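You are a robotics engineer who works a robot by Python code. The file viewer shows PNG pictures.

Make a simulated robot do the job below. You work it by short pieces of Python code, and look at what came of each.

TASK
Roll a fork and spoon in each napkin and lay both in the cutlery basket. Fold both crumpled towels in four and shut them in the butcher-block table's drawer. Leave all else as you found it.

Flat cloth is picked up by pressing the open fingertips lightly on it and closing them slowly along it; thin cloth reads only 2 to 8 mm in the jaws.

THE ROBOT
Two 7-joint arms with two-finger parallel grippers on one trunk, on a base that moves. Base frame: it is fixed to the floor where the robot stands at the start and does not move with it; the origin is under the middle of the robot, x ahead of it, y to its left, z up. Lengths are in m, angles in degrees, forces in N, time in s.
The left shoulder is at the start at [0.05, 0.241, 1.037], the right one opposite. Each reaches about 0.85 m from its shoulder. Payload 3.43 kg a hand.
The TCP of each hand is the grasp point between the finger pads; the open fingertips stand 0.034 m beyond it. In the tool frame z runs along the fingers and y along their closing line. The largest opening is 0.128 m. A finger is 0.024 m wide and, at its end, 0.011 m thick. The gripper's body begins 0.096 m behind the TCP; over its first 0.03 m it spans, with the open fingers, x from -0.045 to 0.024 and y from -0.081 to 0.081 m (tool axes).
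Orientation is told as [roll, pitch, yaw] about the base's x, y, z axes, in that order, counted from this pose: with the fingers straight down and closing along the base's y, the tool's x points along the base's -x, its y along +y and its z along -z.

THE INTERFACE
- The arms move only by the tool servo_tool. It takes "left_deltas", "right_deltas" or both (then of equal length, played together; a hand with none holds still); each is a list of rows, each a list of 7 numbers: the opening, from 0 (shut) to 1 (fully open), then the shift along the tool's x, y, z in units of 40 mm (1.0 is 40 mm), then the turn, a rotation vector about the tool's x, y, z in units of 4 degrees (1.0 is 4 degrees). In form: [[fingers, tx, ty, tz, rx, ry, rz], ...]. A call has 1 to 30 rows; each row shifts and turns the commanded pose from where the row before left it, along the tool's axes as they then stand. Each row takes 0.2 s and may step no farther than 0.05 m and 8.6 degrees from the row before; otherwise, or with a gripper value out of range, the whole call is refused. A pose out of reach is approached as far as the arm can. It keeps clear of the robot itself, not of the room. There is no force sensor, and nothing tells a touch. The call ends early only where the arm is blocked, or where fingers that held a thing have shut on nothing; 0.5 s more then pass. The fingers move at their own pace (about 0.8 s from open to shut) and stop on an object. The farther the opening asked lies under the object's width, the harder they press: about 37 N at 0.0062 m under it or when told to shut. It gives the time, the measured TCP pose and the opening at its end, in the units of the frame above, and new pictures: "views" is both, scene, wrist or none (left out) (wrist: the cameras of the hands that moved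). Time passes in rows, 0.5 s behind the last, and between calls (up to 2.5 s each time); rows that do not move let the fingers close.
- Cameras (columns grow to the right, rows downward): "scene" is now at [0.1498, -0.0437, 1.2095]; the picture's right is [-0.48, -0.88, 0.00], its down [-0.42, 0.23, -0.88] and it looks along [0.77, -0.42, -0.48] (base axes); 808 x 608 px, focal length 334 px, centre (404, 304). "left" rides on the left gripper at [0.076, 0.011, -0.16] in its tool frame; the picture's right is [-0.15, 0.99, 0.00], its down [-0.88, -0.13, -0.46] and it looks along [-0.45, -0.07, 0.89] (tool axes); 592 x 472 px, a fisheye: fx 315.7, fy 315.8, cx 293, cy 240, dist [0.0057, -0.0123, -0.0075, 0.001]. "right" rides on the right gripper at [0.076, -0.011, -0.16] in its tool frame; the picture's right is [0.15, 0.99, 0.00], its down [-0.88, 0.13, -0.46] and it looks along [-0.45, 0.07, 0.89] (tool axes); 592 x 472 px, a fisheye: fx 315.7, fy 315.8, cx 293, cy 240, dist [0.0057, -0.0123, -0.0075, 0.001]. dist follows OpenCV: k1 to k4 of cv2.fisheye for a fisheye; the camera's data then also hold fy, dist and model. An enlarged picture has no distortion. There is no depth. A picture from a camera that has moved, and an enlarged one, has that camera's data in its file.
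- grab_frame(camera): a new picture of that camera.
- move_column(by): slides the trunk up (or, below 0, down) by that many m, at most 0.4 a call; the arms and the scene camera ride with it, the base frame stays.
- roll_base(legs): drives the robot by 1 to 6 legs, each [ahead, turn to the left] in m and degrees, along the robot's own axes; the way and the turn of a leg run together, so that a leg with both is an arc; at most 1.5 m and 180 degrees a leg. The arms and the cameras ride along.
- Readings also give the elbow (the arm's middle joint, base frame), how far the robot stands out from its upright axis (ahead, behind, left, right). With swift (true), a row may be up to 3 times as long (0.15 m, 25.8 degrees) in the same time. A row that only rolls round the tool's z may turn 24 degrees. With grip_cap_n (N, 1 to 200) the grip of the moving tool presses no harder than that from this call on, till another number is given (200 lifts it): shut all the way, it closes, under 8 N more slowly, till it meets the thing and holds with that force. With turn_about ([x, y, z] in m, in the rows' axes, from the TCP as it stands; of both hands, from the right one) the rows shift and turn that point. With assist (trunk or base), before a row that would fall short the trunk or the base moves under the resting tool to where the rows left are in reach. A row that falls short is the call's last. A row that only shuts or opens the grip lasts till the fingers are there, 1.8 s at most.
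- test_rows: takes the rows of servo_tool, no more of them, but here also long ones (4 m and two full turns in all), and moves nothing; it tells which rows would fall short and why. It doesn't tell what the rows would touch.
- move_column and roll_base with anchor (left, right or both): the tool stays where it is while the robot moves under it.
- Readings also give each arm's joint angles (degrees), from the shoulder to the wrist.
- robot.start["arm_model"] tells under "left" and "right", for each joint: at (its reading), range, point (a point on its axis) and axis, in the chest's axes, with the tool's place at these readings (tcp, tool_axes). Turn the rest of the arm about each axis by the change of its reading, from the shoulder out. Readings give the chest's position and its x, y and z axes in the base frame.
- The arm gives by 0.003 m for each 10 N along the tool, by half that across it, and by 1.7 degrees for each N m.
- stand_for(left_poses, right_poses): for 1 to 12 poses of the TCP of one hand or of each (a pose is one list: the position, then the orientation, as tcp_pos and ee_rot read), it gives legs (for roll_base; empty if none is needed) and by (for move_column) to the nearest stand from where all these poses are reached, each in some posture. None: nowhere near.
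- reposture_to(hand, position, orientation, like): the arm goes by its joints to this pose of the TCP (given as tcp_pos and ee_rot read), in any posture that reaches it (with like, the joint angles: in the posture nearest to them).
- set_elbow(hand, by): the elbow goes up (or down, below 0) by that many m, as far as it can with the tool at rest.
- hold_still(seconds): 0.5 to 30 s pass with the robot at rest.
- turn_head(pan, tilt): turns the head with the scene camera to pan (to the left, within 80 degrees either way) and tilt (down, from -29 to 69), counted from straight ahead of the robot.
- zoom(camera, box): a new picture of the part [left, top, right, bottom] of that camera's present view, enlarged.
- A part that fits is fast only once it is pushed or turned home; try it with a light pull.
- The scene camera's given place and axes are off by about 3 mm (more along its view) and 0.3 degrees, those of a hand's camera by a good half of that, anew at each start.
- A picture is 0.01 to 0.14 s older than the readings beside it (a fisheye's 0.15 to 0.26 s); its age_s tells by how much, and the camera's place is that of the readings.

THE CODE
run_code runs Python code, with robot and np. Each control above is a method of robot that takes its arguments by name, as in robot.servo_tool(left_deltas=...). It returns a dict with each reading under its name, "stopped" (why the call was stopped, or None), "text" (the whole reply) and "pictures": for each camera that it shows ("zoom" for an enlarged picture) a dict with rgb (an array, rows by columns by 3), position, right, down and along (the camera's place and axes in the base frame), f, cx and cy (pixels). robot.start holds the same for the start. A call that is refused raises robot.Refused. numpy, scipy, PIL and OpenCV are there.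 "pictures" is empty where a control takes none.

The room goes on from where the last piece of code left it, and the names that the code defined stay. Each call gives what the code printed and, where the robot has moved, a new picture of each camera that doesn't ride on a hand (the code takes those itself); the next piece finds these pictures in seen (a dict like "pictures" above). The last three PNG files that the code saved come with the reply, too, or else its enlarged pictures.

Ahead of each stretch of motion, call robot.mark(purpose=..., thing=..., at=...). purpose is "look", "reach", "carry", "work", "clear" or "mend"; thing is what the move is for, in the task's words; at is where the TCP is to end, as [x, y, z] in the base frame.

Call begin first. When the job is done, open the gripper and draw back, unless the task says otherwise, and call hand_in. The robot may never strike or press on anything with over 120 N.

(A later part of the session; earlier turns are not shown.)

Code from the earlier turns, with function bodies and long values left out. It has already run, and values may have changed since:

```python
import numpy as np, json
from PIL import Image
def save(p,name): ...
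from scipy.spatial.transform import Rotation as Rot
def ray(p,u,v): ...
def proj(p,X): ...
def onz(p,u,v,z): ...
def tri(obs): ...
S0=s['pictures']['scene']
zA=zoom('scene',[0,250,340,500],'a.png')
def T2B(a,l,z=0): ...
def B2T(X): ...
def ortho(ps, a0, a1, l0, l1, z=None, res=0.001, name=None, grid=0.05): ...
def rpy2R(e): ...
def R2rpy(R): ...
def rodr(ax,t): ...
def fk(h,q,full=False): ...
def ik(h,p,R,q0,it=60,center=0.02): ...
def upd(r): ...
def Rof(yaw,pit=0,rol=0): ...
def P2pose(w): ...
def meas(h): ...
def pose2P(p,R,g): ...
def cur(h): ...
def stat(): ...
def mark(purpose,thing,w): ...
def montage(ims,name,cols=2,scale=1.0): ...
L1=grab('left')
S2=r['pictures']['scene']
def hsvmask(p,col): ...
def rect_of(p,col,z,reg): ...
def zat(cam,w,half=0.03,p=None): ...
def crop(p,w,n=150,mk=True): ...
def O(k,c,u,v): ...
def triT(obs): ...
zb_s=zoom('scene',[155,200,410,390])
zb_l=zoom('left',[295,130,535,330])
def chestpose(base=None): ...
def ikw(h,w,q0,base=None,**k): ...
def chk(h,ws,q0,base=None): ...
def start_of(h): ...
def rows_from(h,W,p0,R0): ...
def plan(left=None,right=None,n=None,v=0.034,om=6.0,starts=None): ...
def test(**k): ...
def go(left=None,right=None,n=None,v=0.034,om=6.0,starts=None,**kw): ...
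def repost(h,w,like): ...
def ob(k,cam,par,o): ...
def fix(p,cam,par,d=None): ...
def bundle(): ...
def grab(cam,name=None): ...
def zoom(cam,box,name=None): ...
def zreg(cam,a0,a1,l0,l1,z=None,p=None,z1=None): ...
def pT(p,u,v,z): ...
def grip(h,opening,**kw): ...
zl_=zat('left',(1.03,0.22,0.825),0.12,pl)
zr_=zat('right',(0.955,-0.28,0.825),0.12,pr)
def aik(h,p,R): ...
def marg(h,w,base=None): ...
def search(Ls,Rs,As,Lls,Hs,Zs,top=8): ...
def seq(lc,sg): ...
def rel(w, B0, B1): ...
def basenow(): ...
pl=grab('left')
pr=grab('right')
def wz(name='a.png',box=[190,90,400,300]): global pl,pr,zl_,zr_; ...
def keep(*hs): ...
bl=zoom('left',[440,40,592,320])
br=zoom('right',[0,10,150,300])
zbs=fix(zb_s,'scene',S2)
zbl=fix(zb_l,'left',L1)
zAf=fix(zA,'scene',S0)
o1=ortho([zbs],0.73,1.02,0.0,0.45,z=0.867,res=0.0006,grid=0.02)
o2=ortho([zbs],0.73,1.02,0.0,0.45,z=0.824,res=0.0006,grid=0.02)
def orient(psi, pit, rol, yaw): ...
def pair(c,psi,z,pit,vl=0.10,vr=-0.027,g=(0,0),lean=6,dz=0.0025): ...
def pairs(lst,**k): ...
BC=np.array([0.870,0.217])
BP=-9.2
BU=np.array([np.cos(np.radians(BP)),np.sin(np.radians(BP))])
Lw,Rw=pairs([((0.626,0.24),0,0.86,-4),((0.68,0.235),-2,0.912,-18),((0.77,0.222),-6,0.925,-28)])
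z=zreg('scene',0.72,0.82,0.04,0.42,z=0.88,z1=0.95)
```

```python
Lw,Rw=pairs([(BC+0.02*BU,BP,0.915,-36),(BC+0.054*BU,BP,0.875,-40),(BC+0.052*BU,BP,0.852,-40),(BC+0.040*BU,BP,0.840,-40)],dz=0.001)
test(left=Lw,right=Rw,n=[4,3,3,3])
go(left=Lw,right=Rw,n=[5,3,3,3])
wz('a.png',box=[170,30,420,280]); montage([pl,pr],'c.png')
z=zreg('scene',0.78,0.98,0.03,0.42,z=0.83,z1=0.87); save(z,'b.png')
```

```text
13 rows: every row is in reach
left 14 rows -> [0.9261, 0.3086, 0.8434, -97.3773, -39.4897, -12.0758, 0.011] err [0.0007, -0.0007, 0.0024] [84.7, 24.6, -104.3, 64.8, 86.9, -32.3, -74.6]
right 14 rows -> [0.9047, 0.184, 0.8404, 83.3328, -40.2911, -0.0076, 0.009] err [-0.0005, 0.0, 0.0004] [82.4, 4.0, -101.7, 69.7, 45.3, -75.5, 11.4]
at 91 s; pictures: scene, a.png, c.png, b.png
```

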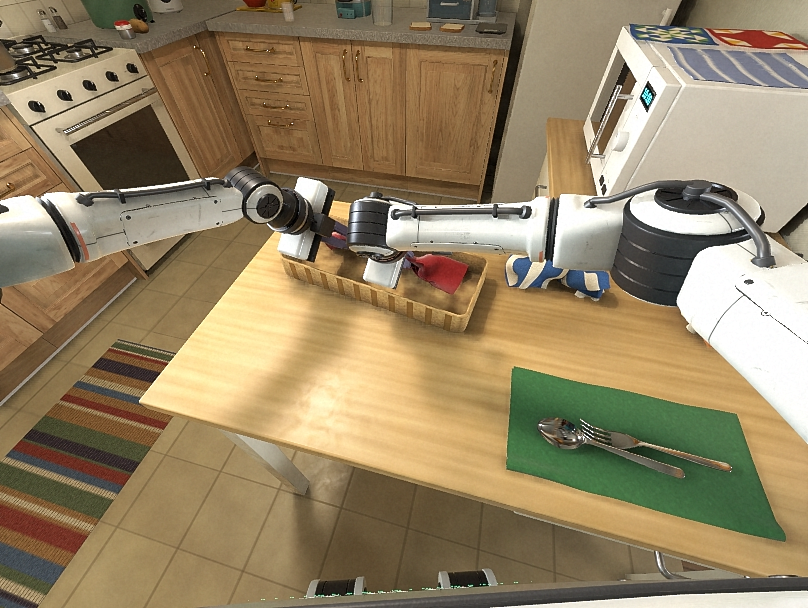

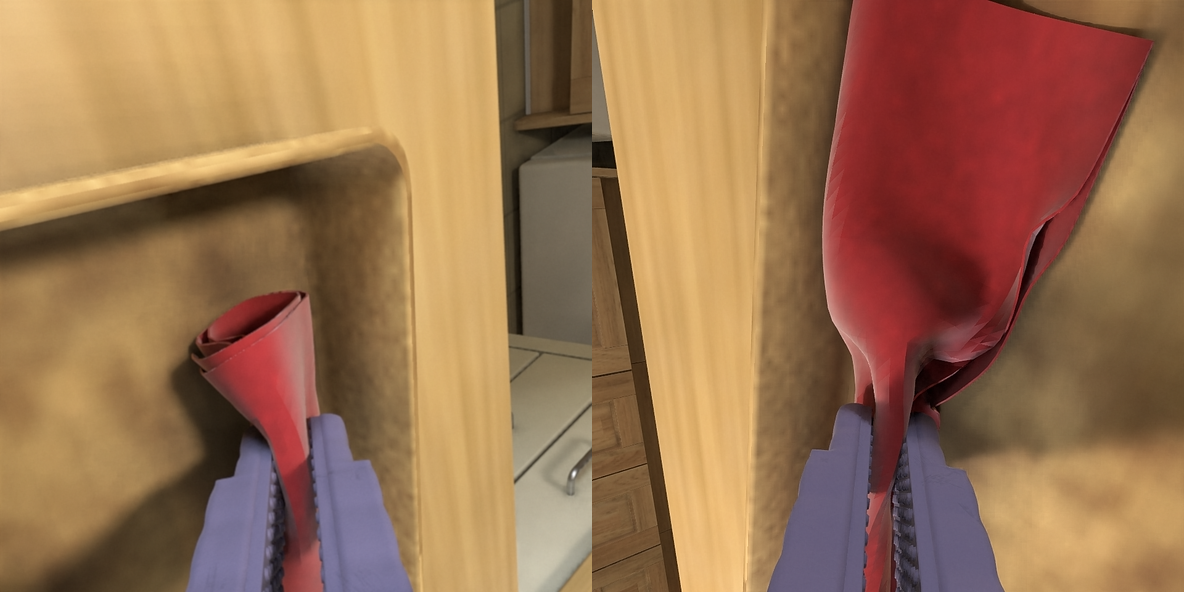

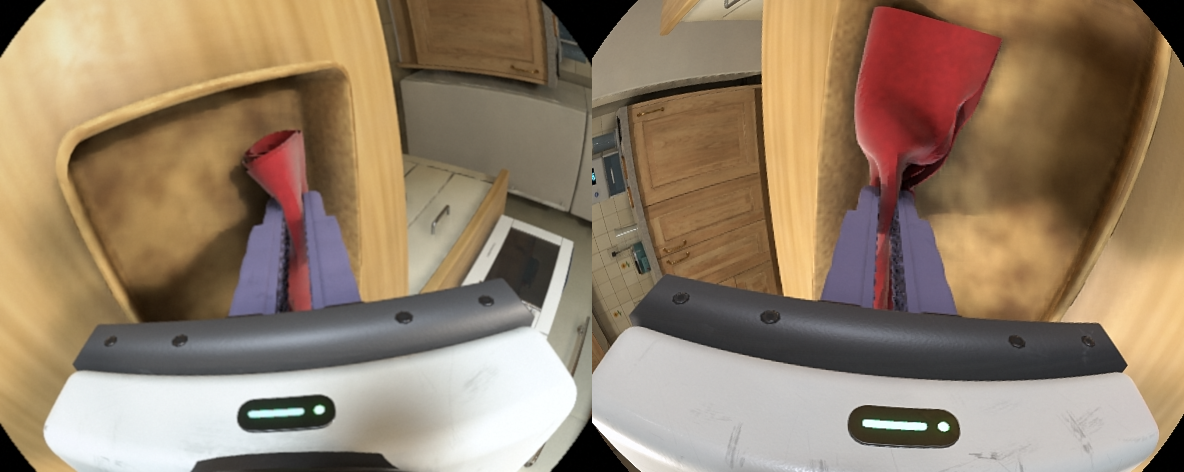

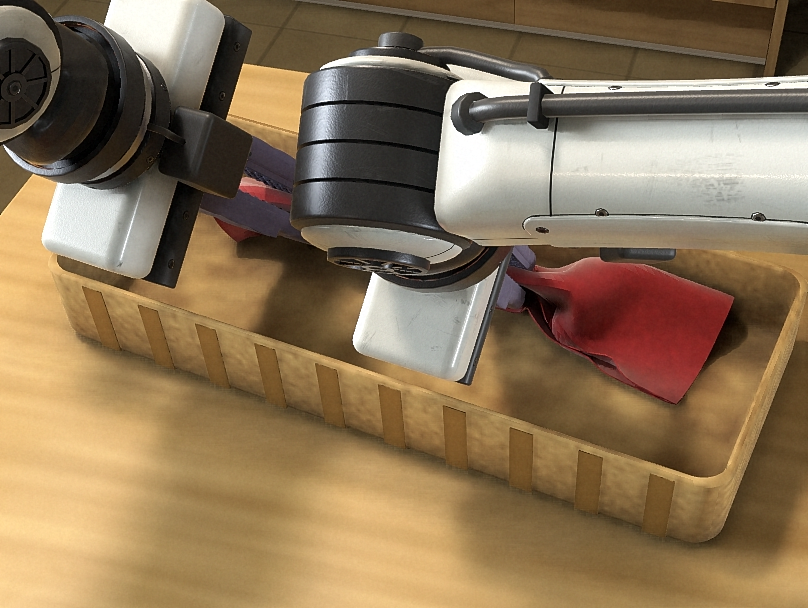

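```python
Lw,Rw=pairs([(BC+0.015*BU,BP,0.841,-36),(BC-0.012*BU,BP,0.840,-28)],dz=0.004)
test(left=Lw,right=Rw,n=[4,4])
go(left=Lw,right=Rw,n=[4,4],starts=keep())
wz('a.png',box=[170,10,420,260])
z=zreg('scene',0.78,0.98,0.03,0.42,z=0.83,z1=0.87); save(z,'b.png')
```

```text
8 rows: every row is in reach
left 8 rows -> [0.8744, 0.3171, 0.8448, -98.2924, -27.1616, -10.4671, 0.011] err [0.0003, -0.0006, 0.0008] [89.5, 26.5, -106.0, 69.0, 93.8, -45.8, -75.2]
right 8 rows -> [0.8535, 0.1924, 0.8409, 82.2067, -28.6012, 1.8089, 0.0092] err [-0.0003, 0.0002, 0.0009] [82.6, 5.4, -96.1, 73.4, 55.8, -78.7, 8.3]
at 93 s; pictures: scene, a.png, b.png
```

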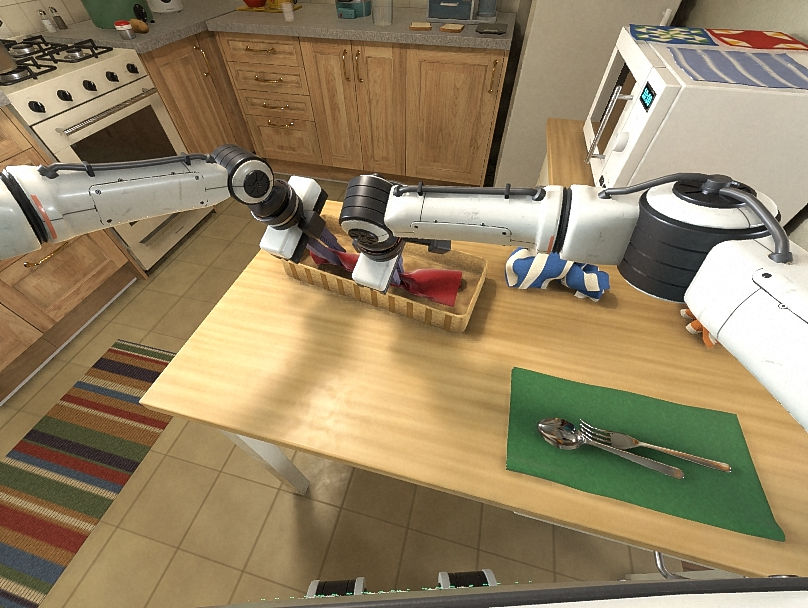

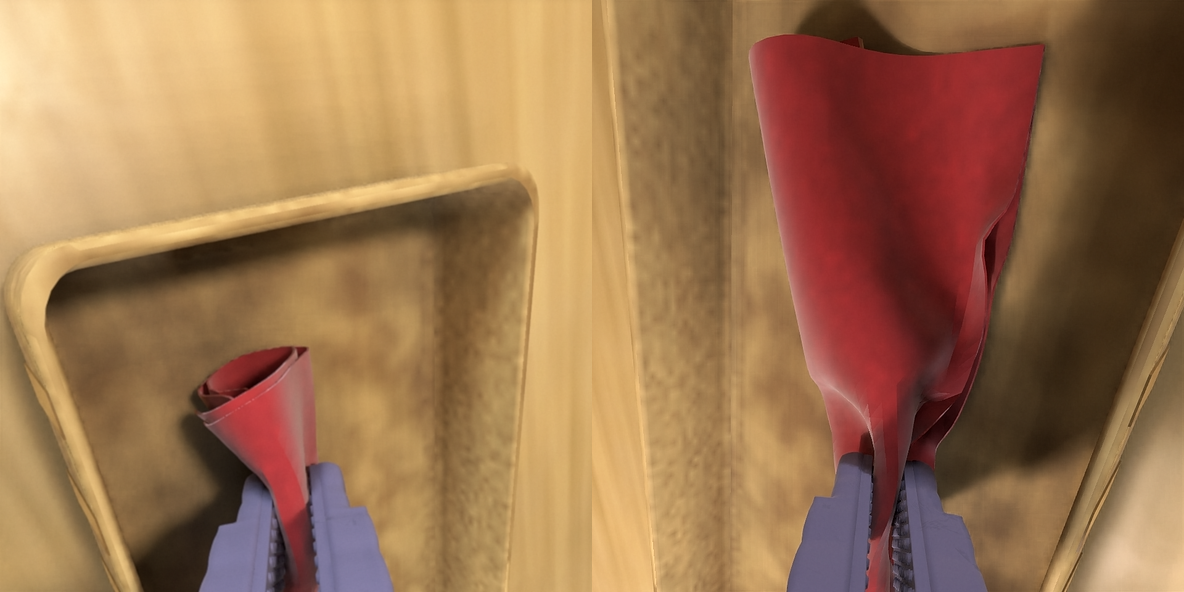

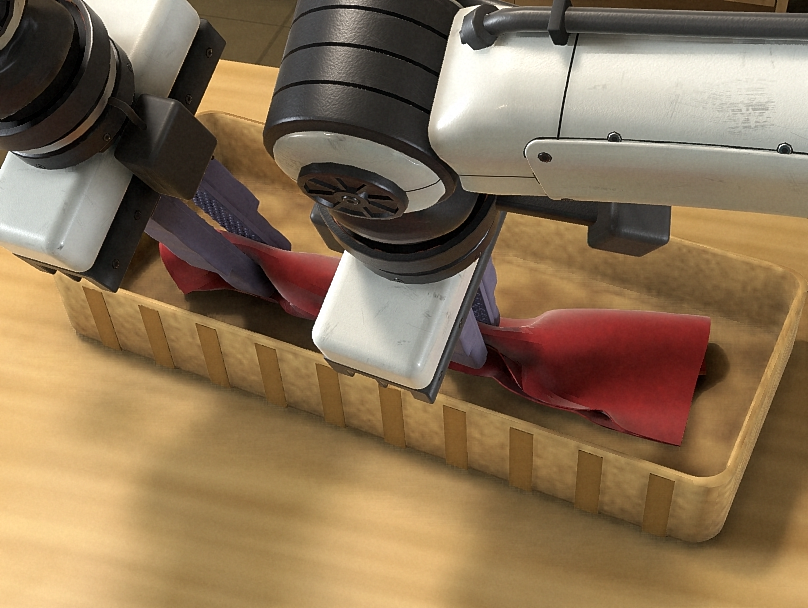

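```python
mark('clear','red napkin roll',pair(BC-0.05*BU,BP,0.93,-15)[1])
L1_,R1_=pairs([(BC-0.006*BU,BP,0.845,-28)],dz=0.003,g=(0.04,0.04))
L2_,R2_=pairs([(BC-0.019*BU,BP,0.875,-26),(BC-0.04*BU,BP,0.925,-18)],dz=0.003,g=(0.04,0.04))
go(left=L1_+L2_,right=R1_+R2_,n=[4,3,4],starts=keep(),grip_cap_n=200)
wz('a.png',box=[150,10,440,300]); montage([pl,pr],'c.png')
z=zreg('scene',0.78,0.98,0.03,0.42,z=0.83,z1=0.87); save(z,'b.png')
```

```text
left 11 rows -> [0.8459, 0.3209, 0.9292, -98.9399, -17.1479, -8.8447, 0.04] err [-0.0006, -0.0012, 0.0012] [99.0, 24.9, -102.9, 66.5, 102.8, -65.9, -77.6]
right 11 rows -> [0.8252, 0.1962, 0.9258, 81.5158, -18.9962, 3.2508, 0.0401] err [-0.001, -0.0006, 0.0008] [89.0, 6.5, -85.7, 73.6, 69.3, -88.4, 1.7]
at 95 s; pictures: scene, a.png, c.png, b.png
```

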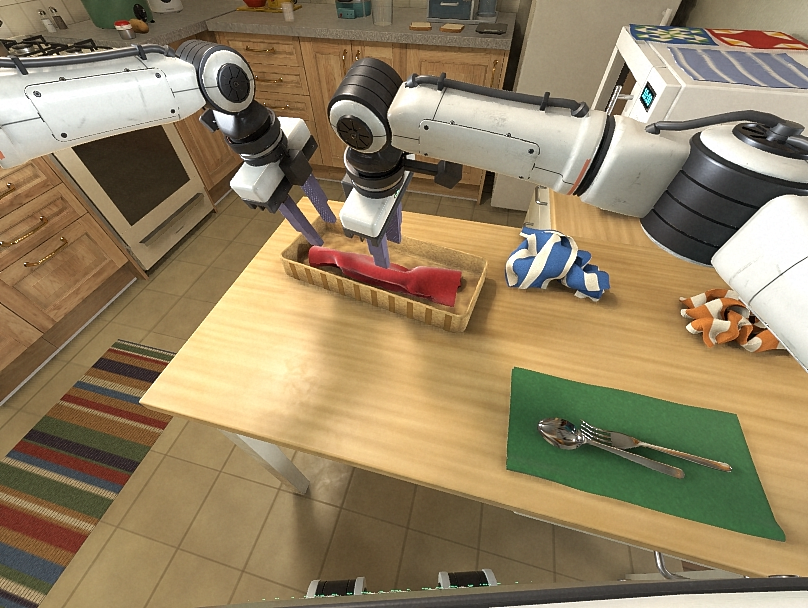

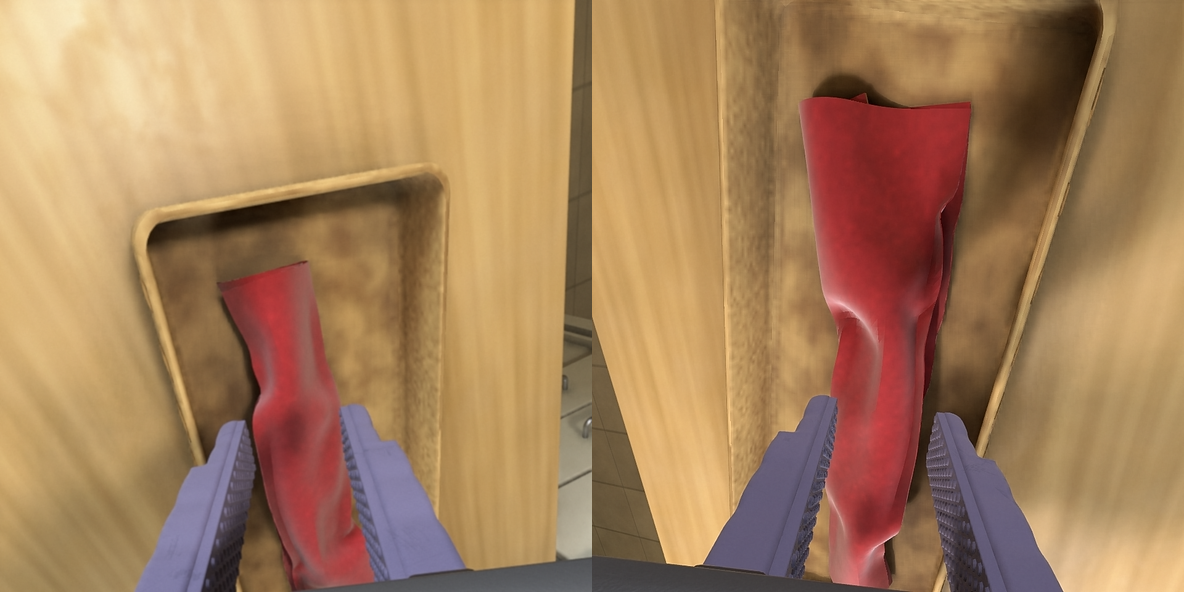

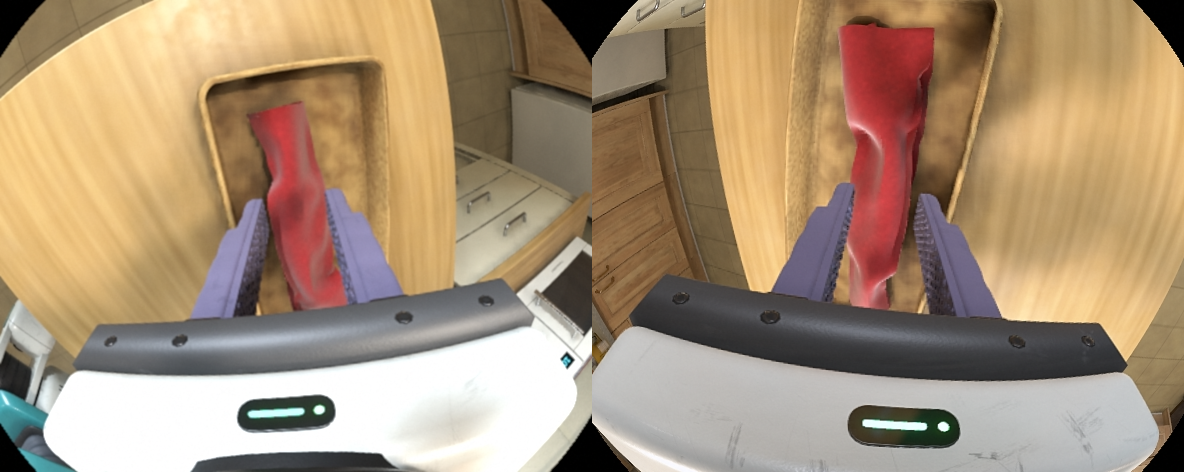

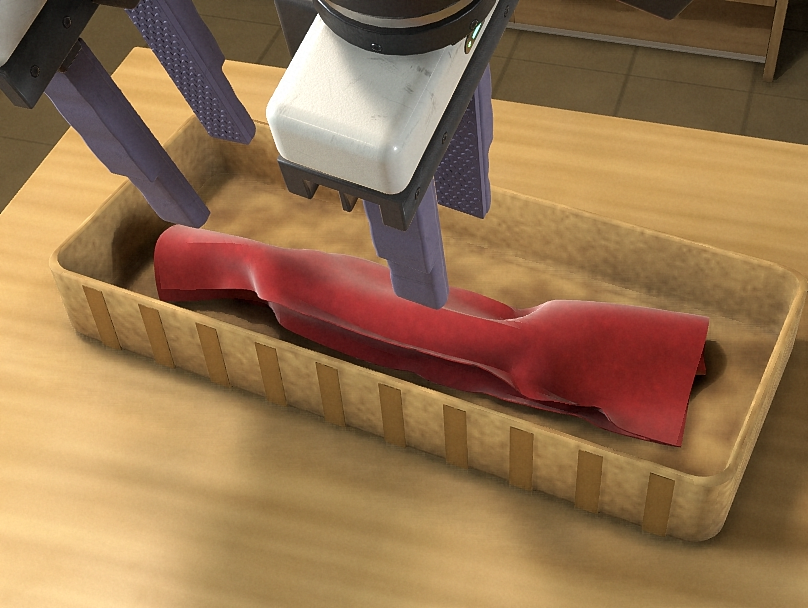

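```python
o1=ortho([z],0.77,0.99,0.02,0.42,z=0.835,res=0.0004,grid=0.02)
o2=ortho([pl,zl_],0.77,0.99,0.24,0.42,z=0.835,res=0.0004,grid=0.02); o3=ortho([pr,zr_],0.77,0.99,0.02,0.24,z=0.835,res=0.0004,grid=0.02)
montage([o1,np.hstack([o2,o3])],'a.png',cols=1)
print('flap corner',triT([(z,682,445),(zr_,971-592,103)]),'far end',triT([(z,709,318),(zr_,801-592,101)]),'inner',triT([(z,706,375),(zr_,866-592,94)]))
```

```text
flap corner ([0.8154, 0.0722, 0.8293], [0.0002, 0.0002]) far end ([0.893, 0.0706, 0.8462], [0.0009, 0.0009]) inner ([0.8663, 0.0667, 0.8299], [0.0006, 0.0006])
at 95 s; pictures: a.png
```

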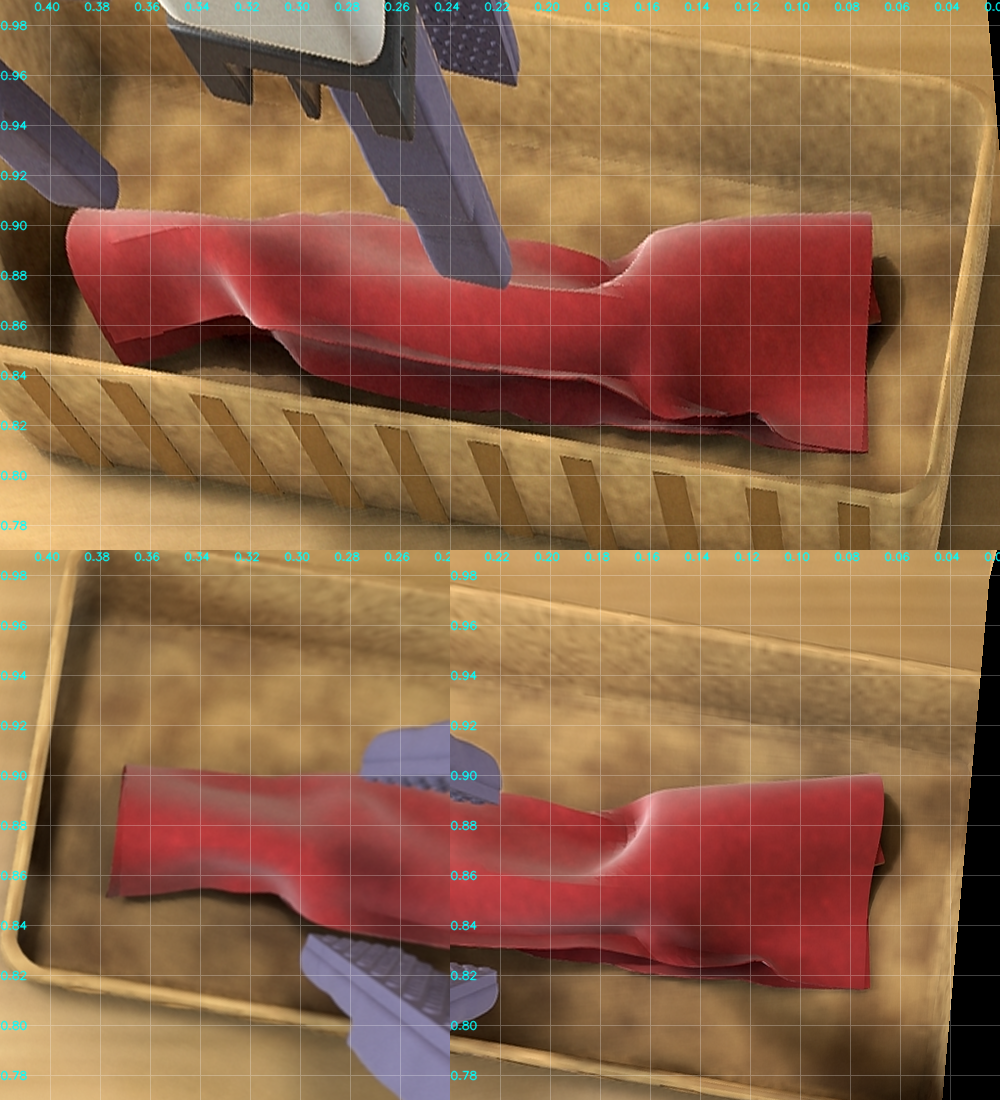

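```python
mark('mend','red napkin roll',[0.838,0.106,0.828,81,0,0])
Rw=[[0.845,0.135,0.905,81,-6,0,0.085],[0.856,0.104,0.868,81,0,0,0.096],[0.856,0.104,0.8275,81,0,0,0.096]]
Lw=[[0.80,0.31,0.935,-96,-12,-6,0.04],[0.76,0.30,0.935,-93,-6,-3,0.035],[0.73,0.29,0.935,-90,-4,0,0.03]]
test(left=Lw,right=Rw,n=[3,3,3])
go(left=Lw,right=Rw,n=[4,3,4])
pr=grab('right'); z1=zoom('right',[130,40,460,300])
go(right=[[0.842,0.106,0.828,81,0,0,0.022]],n=[9],starts=keep('right'))
pr=grab('right'); z2=zoom('right',[130,40,460,300]); montage([z1,z2],'a.png')
z=zreg('scene',0.78,0.98,0.03,0.42,z=0.83,z1=0.87); save(z,'b.png')
```

```text
9 rows: every row is in reach
left 11 rows -> [0.7301, 0.2908, 0.9344, -89.9146, -4.0997, 0.2066, 0.031] err [0.0001, 0.0008, -0.0006] [107.6, 26.5, -108.3, 87.3, 103.5, -77.8, -49.5]
right 11 rows -> [0.856, 0.1043, 0.8277, 80.6994, 0.1472, -0.2799, 0.0956] err [0.0, 0.0003, 0.0002] [80.1, 11.5, -84.1, 54.2, 79.8, -87.8, -21.2]
right 9 rows -> [0.8419, 0.1063, 0.828, 80.701, -0.1489, -0.3284, 0.0207] err [-0.0001, 0.0003, 0.0] [79.6, 13.0, -84.1, 59.5, 79.2, -88.2, -17.4]
at 101 s; pictures: scene, a.png, b.png
```

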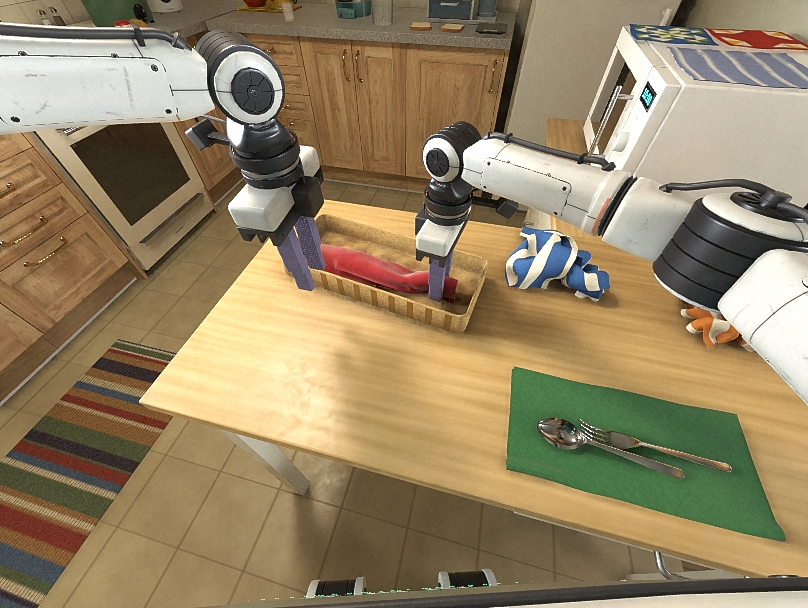

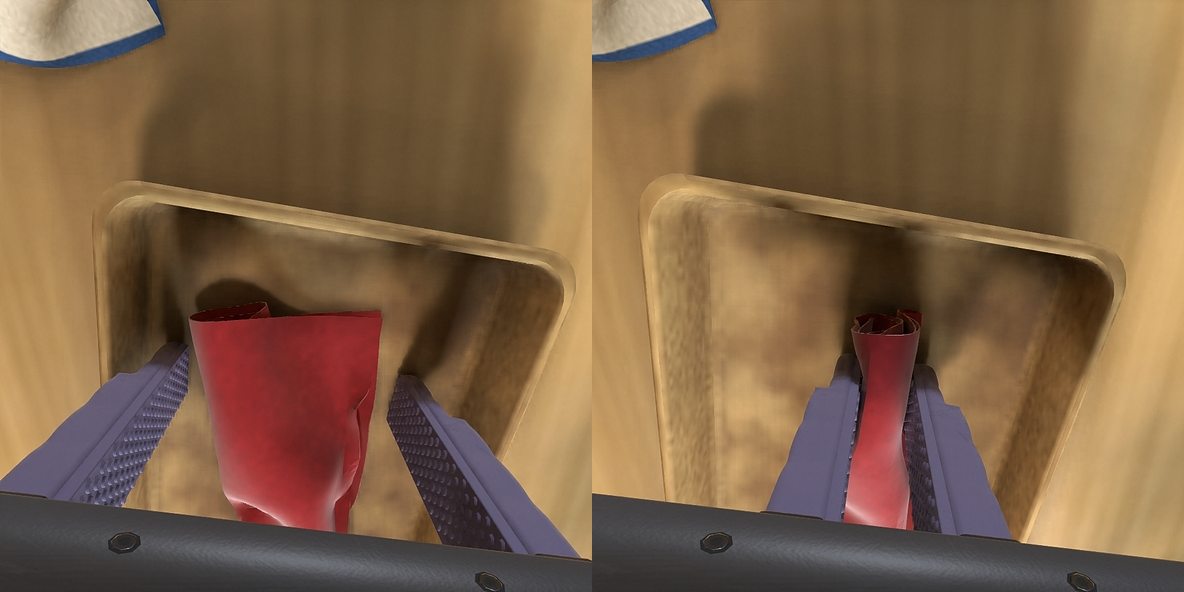

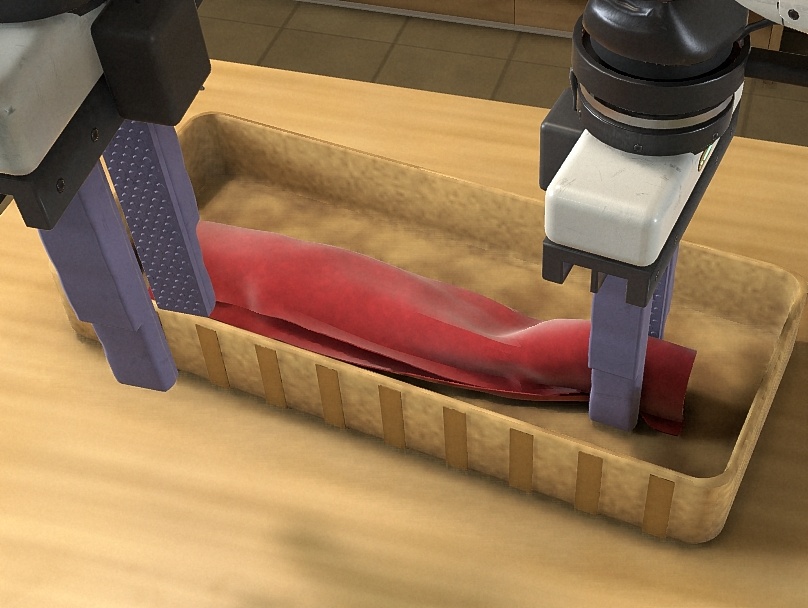

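```python
pr=grab('right'); z2=zoom('right',[255,170,335,250]); pl=grab('left'); z3=zreg('left',0.79,0.93,0.1,0.40,z=0.83,z1=0.87,p=pl)
montage([z2,z3,pl],'a.png',cols=3)
z=zreg('scene',0.80,0.90,0.10,0.32,z=0.83,z1=0.87); save(z,'b.png')
```

```text
at 101 s; pictures: a.png, b.png
```

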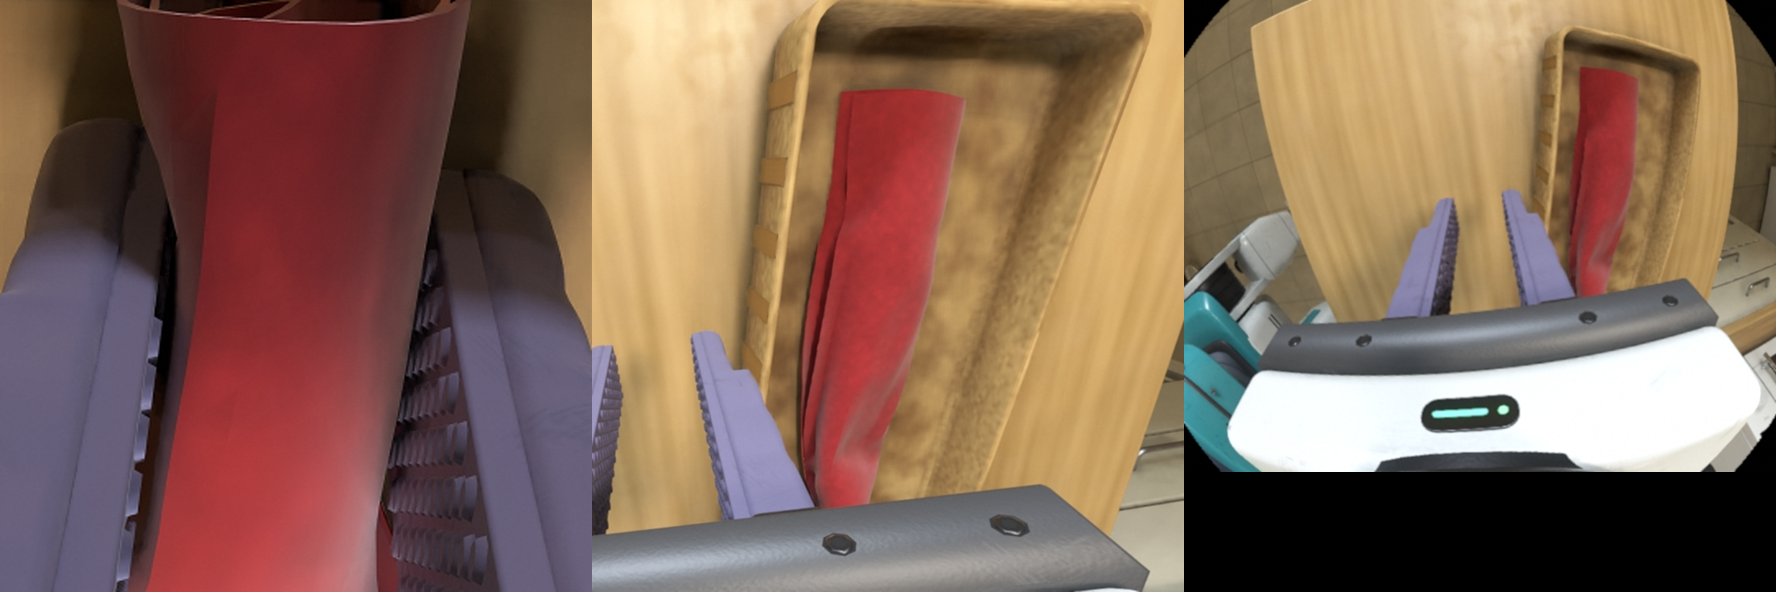

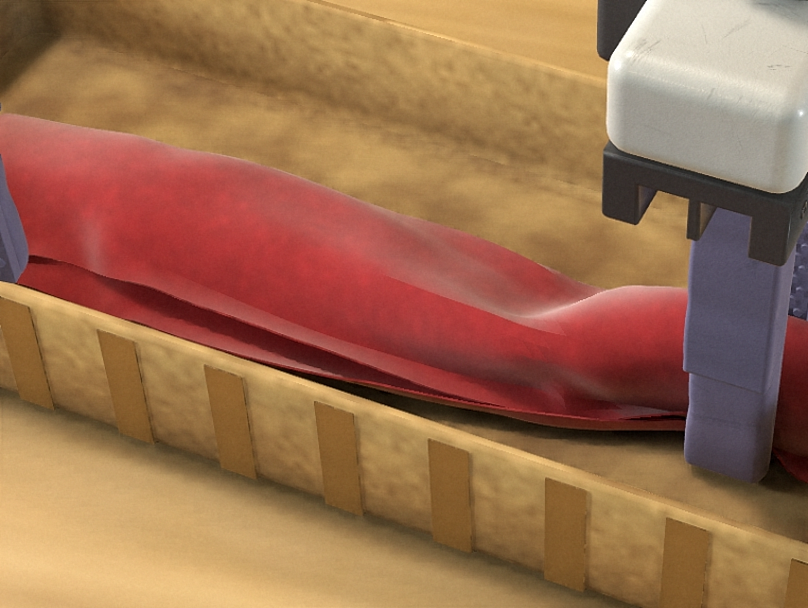

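```python
z2=zoom('right',[250,130,340,220])
go(right=[[0.842,0.106,0.830,81,0,0,0.05],[0.84,0.10,0.89,81,0,0,0.05]],n=[3,4],starts=keep('right'))
pr=grab('right'); z4=zoom('right',[200,130,390,320]); pl=grab('left'); z3=zreg('left',0.79,0.93,0.1,0.40,z=0.83,z1=0.87,p=pl)
montage([z2,z4,z3],'a.png',cols=3)
z=zreg('scene',0.78,0.98,0.03,0.42,z=0.83,z1=0.87); save(z,'b.png')
```

```text
right 7 rows -> [0.8398, 0.1006, 0.8904, 80.6999, -0.0323, 0.1974, 0.0497] err [-0.0002, 0.0006, 0.0004] [85.2, 15.4, -82.2, 63.6, 83.0, -93.6, -15.9]
at 108 s; pictures: scene, a.png, b.png
```

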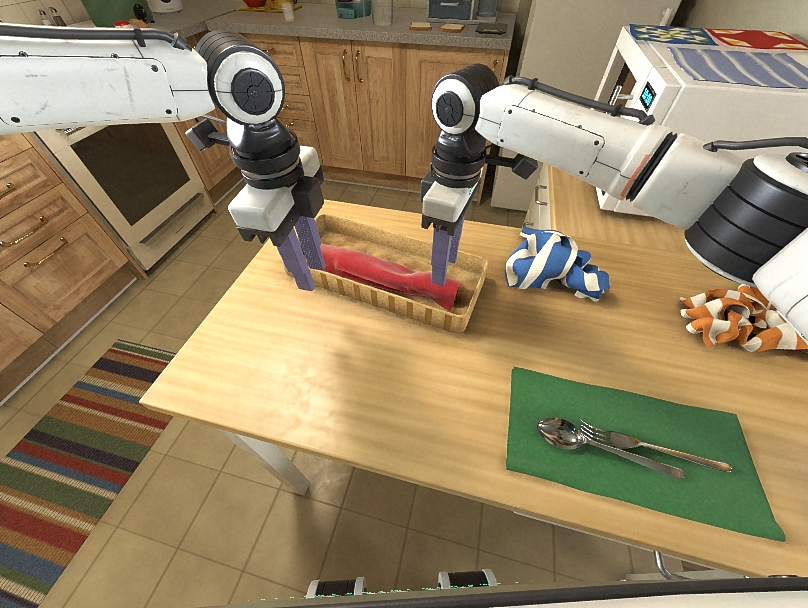

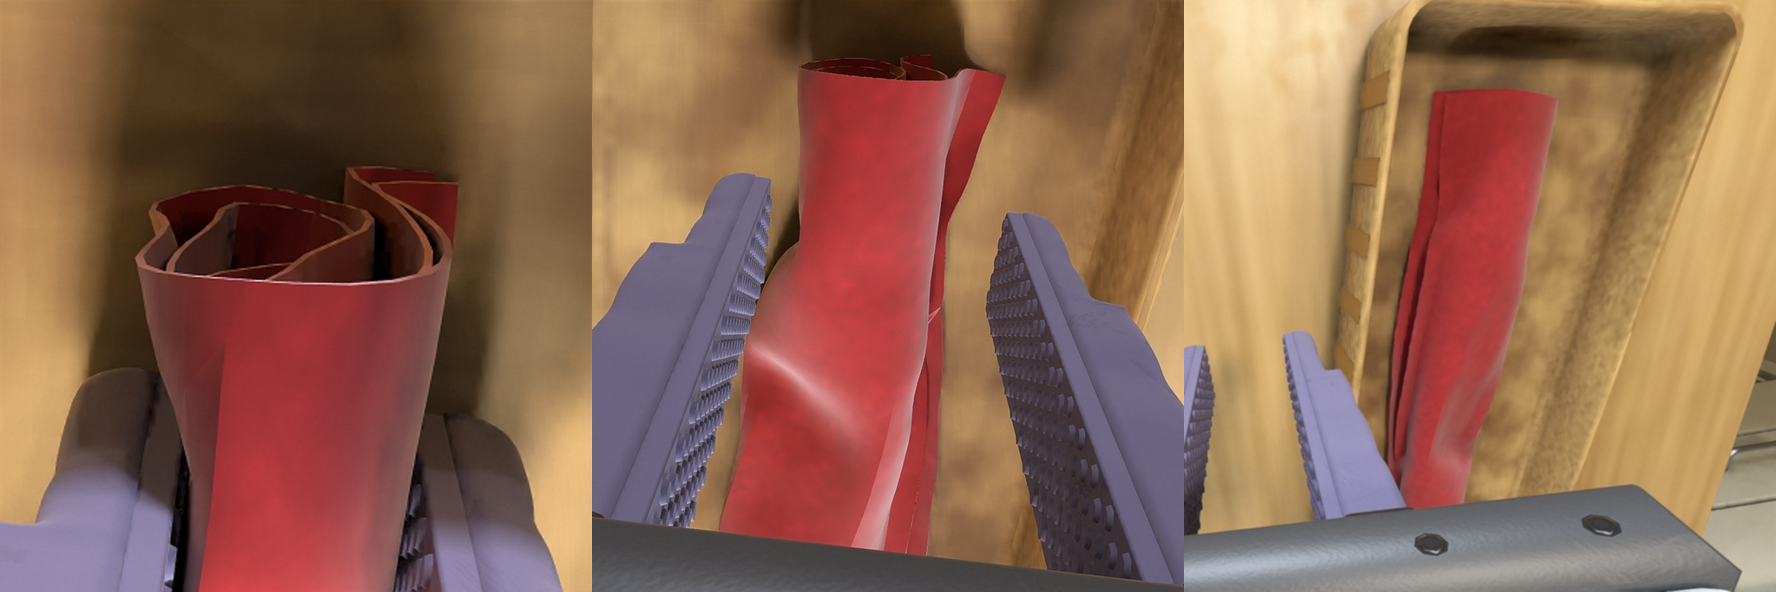

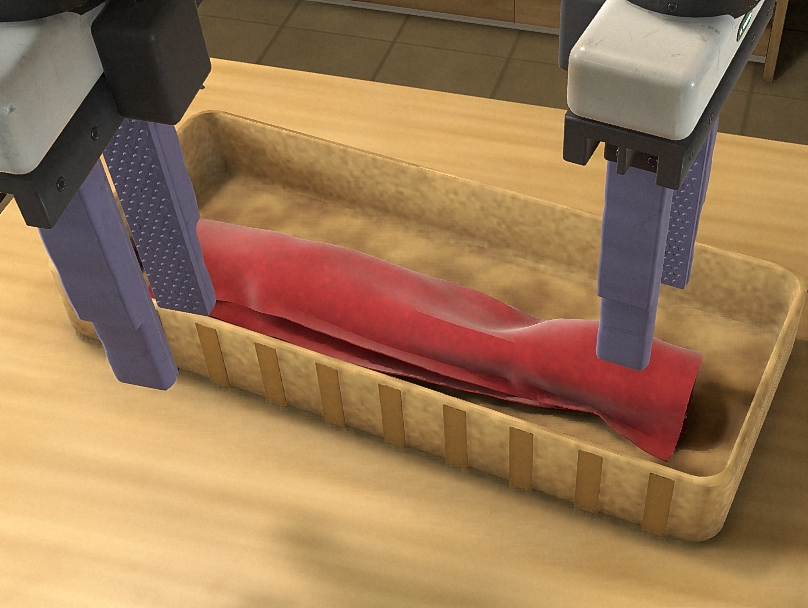

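```python
B0=basenow();B1=(B0[0],B0[1],-17.5,B0[3])
lt=rel([0.572,-0.112,0.885,-90,-3,0,0.03],B0,B1); rt=rel([0.572,-0.282,0.885,90,-3,0,0.03],B0,B1)
lt[3:6]=orient(B0[2]-B1[2],-3,0,-90); rt[3:6]=orient(B0[2]-B1[2],-3,0,90)
Lw=[[0.68,0.21,0.925,-78,-3,0,0.03],lt]; Rw=[[0.79,0.045,0.92,96,0,0,0.04],rt]
test(left=Lw,right=Rw)
mark('reach','green napkin',[0.562,-0.282,0.82,90,-3,0])
go(left=Lw,right=Rw)
zred=zreg('scene',0.78,0.98,0.03,0.42,z=0.83,z1=0.87)
upd(robot.roll_base(legs=[[0,B1[2]-B0[2]]])); stat()
pl=grab('left');pr=grab('right'); montage([pl,pr],'a.png')
o2=ortho([pl],0.53,0.74,-0.2,0.0,z=0.822,res=0.0004,grid=0.02); o3=ortho([pr],0.53,0.74,-0.4,-0.2,z=0.822,res=0.0004,grid=0.02)
Image.fromarray(np.hstack([o2,o3])).save('b.png'); save(zred,'c.png')
```

```text
8 rows: every row is in reach
left 8 rows -> [0.5942, 0.0867, 0.8854, -55.3464, -2.4358, 1.9285, 0.031] err [-0.001, 0.001, 0.0004] [110.4, 2.5, -109.4, 108.4, 102.1, -68.5, 27.9]
right 8 rows -> [0.692, -0.054, 0.8859, 124.6734, -2.2772, 1.4545, 0.0317] err [0.0, 0.0001, 0.0009] [81.2, 53.2, -82.0, 123.7, 83.9, -92.1, -37.8]
left [0.5718, -0.1112, 0.8854, -90.2102, -3.0007, 0.1893, 0.031] [110.3, 2.5, -109.4, 108.3, 102.1, -68.5, 27.7]
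right [0.5721, -0.282, 0.8857, 90.0049, -2.8, -0.0999, 0.0317] [81.1, 53.2, -81.9, 123.7, 83.8, -92.1, -37.8]
base [0.27  0.023] -17.4 chest z 1.1658 t 112.3 out [0.45, 0.28, 0.3, 0.54]
at 112 s; pictures: scene, a.png, b.png, c.png
```

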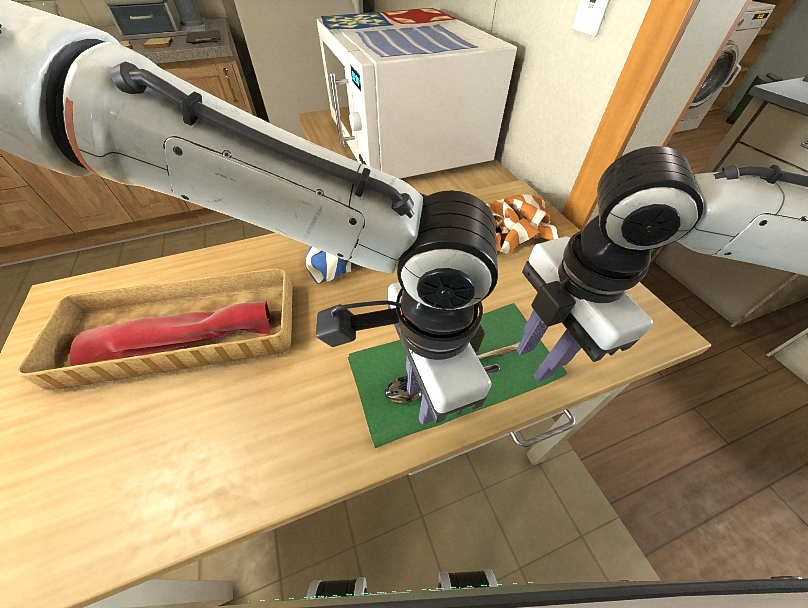

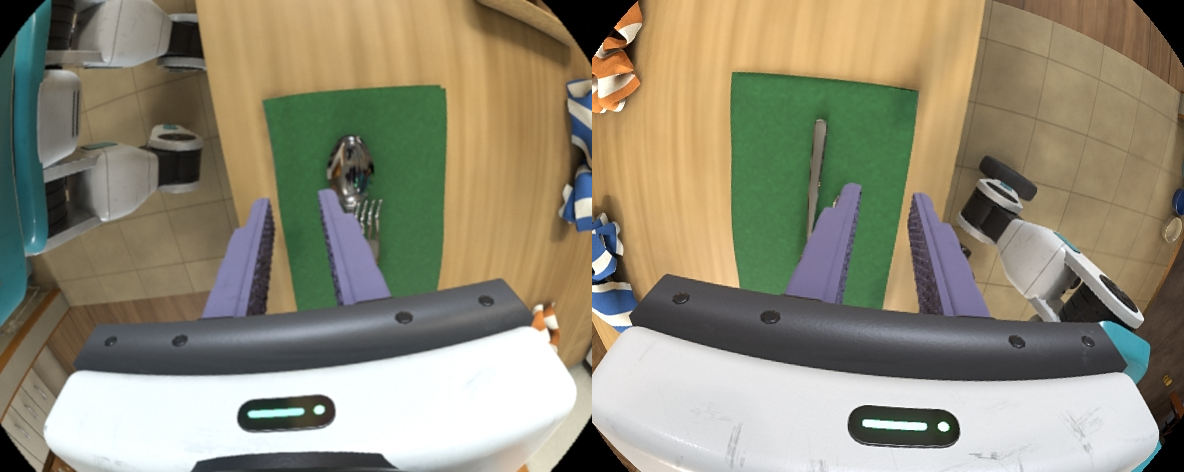

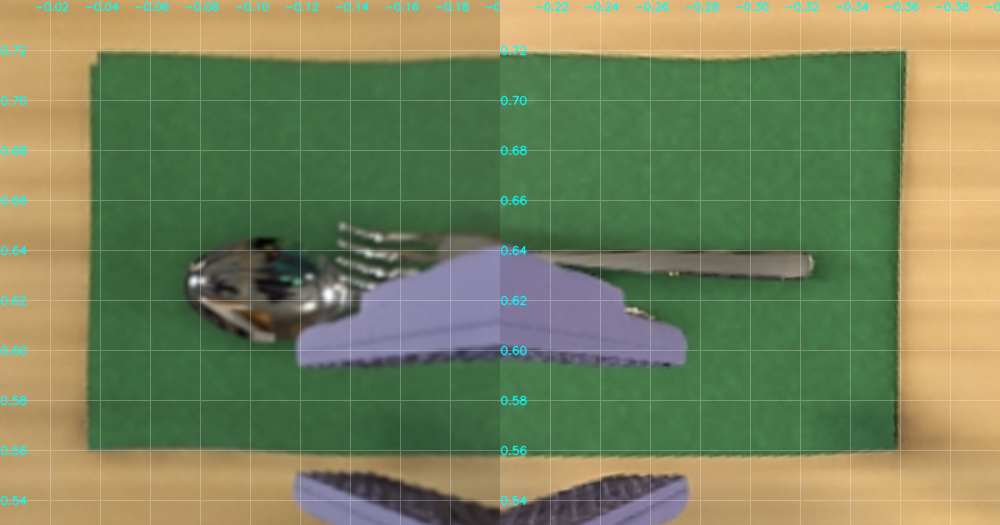

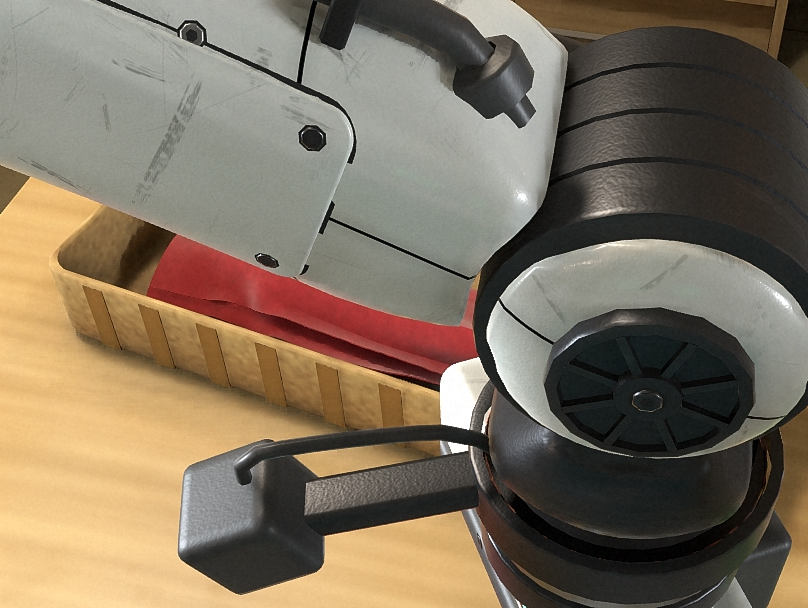

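```python
lL,lR=-0.112,-0.282
go(left=[[0.563,lL,0.845,-90,-4,0,0.03],[0.5625,lL,0.8198,-90,-4,0,0.03]],right=[[0.563,lR,0.845,90,-4,0,0.03],[0.562,lR,0.8198,90,-4,0,0.03]],n=[2,4])
mark('work','green napkin',[0.571,lR,0.82,90,-3,0])
go(left=[[0.571,lL,0.8185,-90,-3,0,0.0]],right=[[0.5705,lR,0.8185,90,-3,0,0.0]],n=[7],starts=keep())
grip(['left','right'],0)
wz()
```

```text
left 6 rows -> [0.5624, -0.1122, 0.8216, -90.1931, -3.6996, -0.1127, 0.0308] err [-0.0001, -0.0002, 0.0018] [104.6, -1.6, -116.2, 107.8, 93.5, -62.6, 33.3]
right 6 rows -> [0.5608, -0.2824, 0.8218, 90.0061, -3.5, -0.0998, 0.029] err [-0.0012, -0.0004, 0.002] [73.1, 54.7, -86.4, 124.8, 73.4, -85.1, -37.3]
left 7 rows -> [0.5695, -0.1131, 0.8212, -90.0831, -3.1995, -0.3051, 0.002] err [-0.0015, -0.0011, 0.0027] [104.1, -0.6, -116.2, 106.8, 93.9, -62.5, 31.4]
right 7 rows -> [0.5703, -0.2819, 0.8215, 90.1893, -2.9993, 0.2102, 0.002] err [-0.0002, 0.0001, 0.003] [73.3, 53.2, -86.1, 122.1, 74.4, -85.3, -38.8]
grip [0.002, 0.002]
at 117 s; pictures: scene, a.png
```

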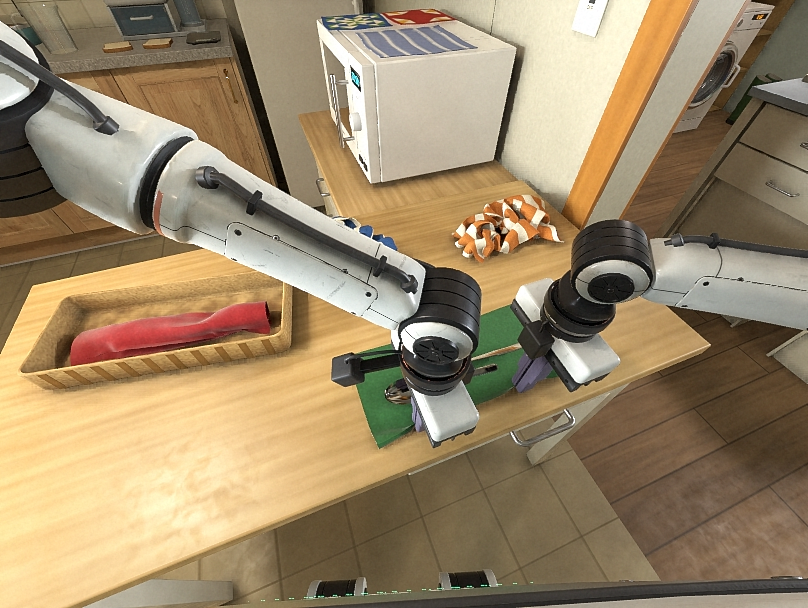

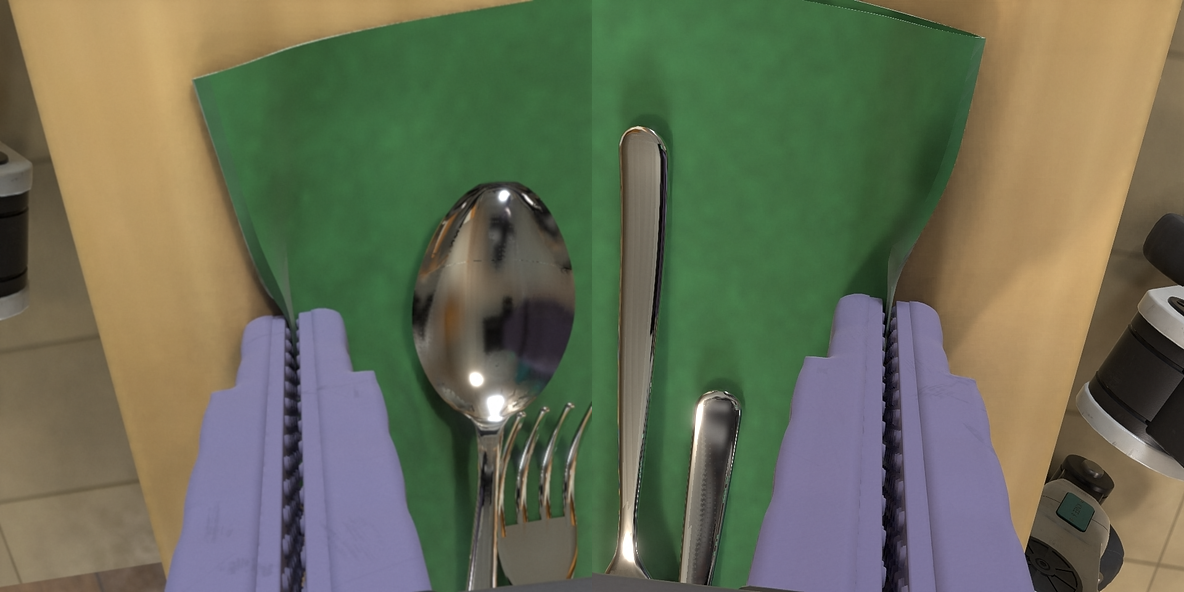

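```python
Lw=[[0.578,lL,0.841,-90,2,0,0],[0.598,lL,0.857,-90,14,0,0],[0.625,lL,0.859,-90,28,0,0],[0.657,lL,0.846,-90,40,0,0]]
Rw=[[0.578,lR,0.841,90,2,0,0],[0.598,lR,0.855,90,14,0,0],[0.626,lR,0.853,90,28,0,0],[0.657,lR,0.835,90,40,0,0]]
test(left=Lw,right=Rw,n=[4,4,4,5])
mark('work','green napkin',Rw[-1])
go(left=Lw,right=Rw,n=[4,4,4,5],starts=keep())
wz(box=[170,50,420,300])
z=zreg('scene',0.57,0.73,-0.38,-0.02,z1=0.86); save(z,'b.png')
```

```text
17 rows: every row is in reach
left 17 rows -> [0.6563, -0.1129, 0.8464, -90.1799, 39.9002, -0.371, 0.0018] err [-0.0007, -0.0009, 0.0004] [82.8, 2.1, -103.3, 46.7, 129.1, -94.9, -30.6]
right 17 rows -> [0.6561, -0.282, 0.8352, 89.9107, 39.8997, 0.205, 0.0018] err [-0.0009, -0.0, 0.0002] [80.0, 0.0, -103.0, 23.6, 102.5, -115.3, -83.2]
at 121 s; pictures: scene, a.png, b.png
```

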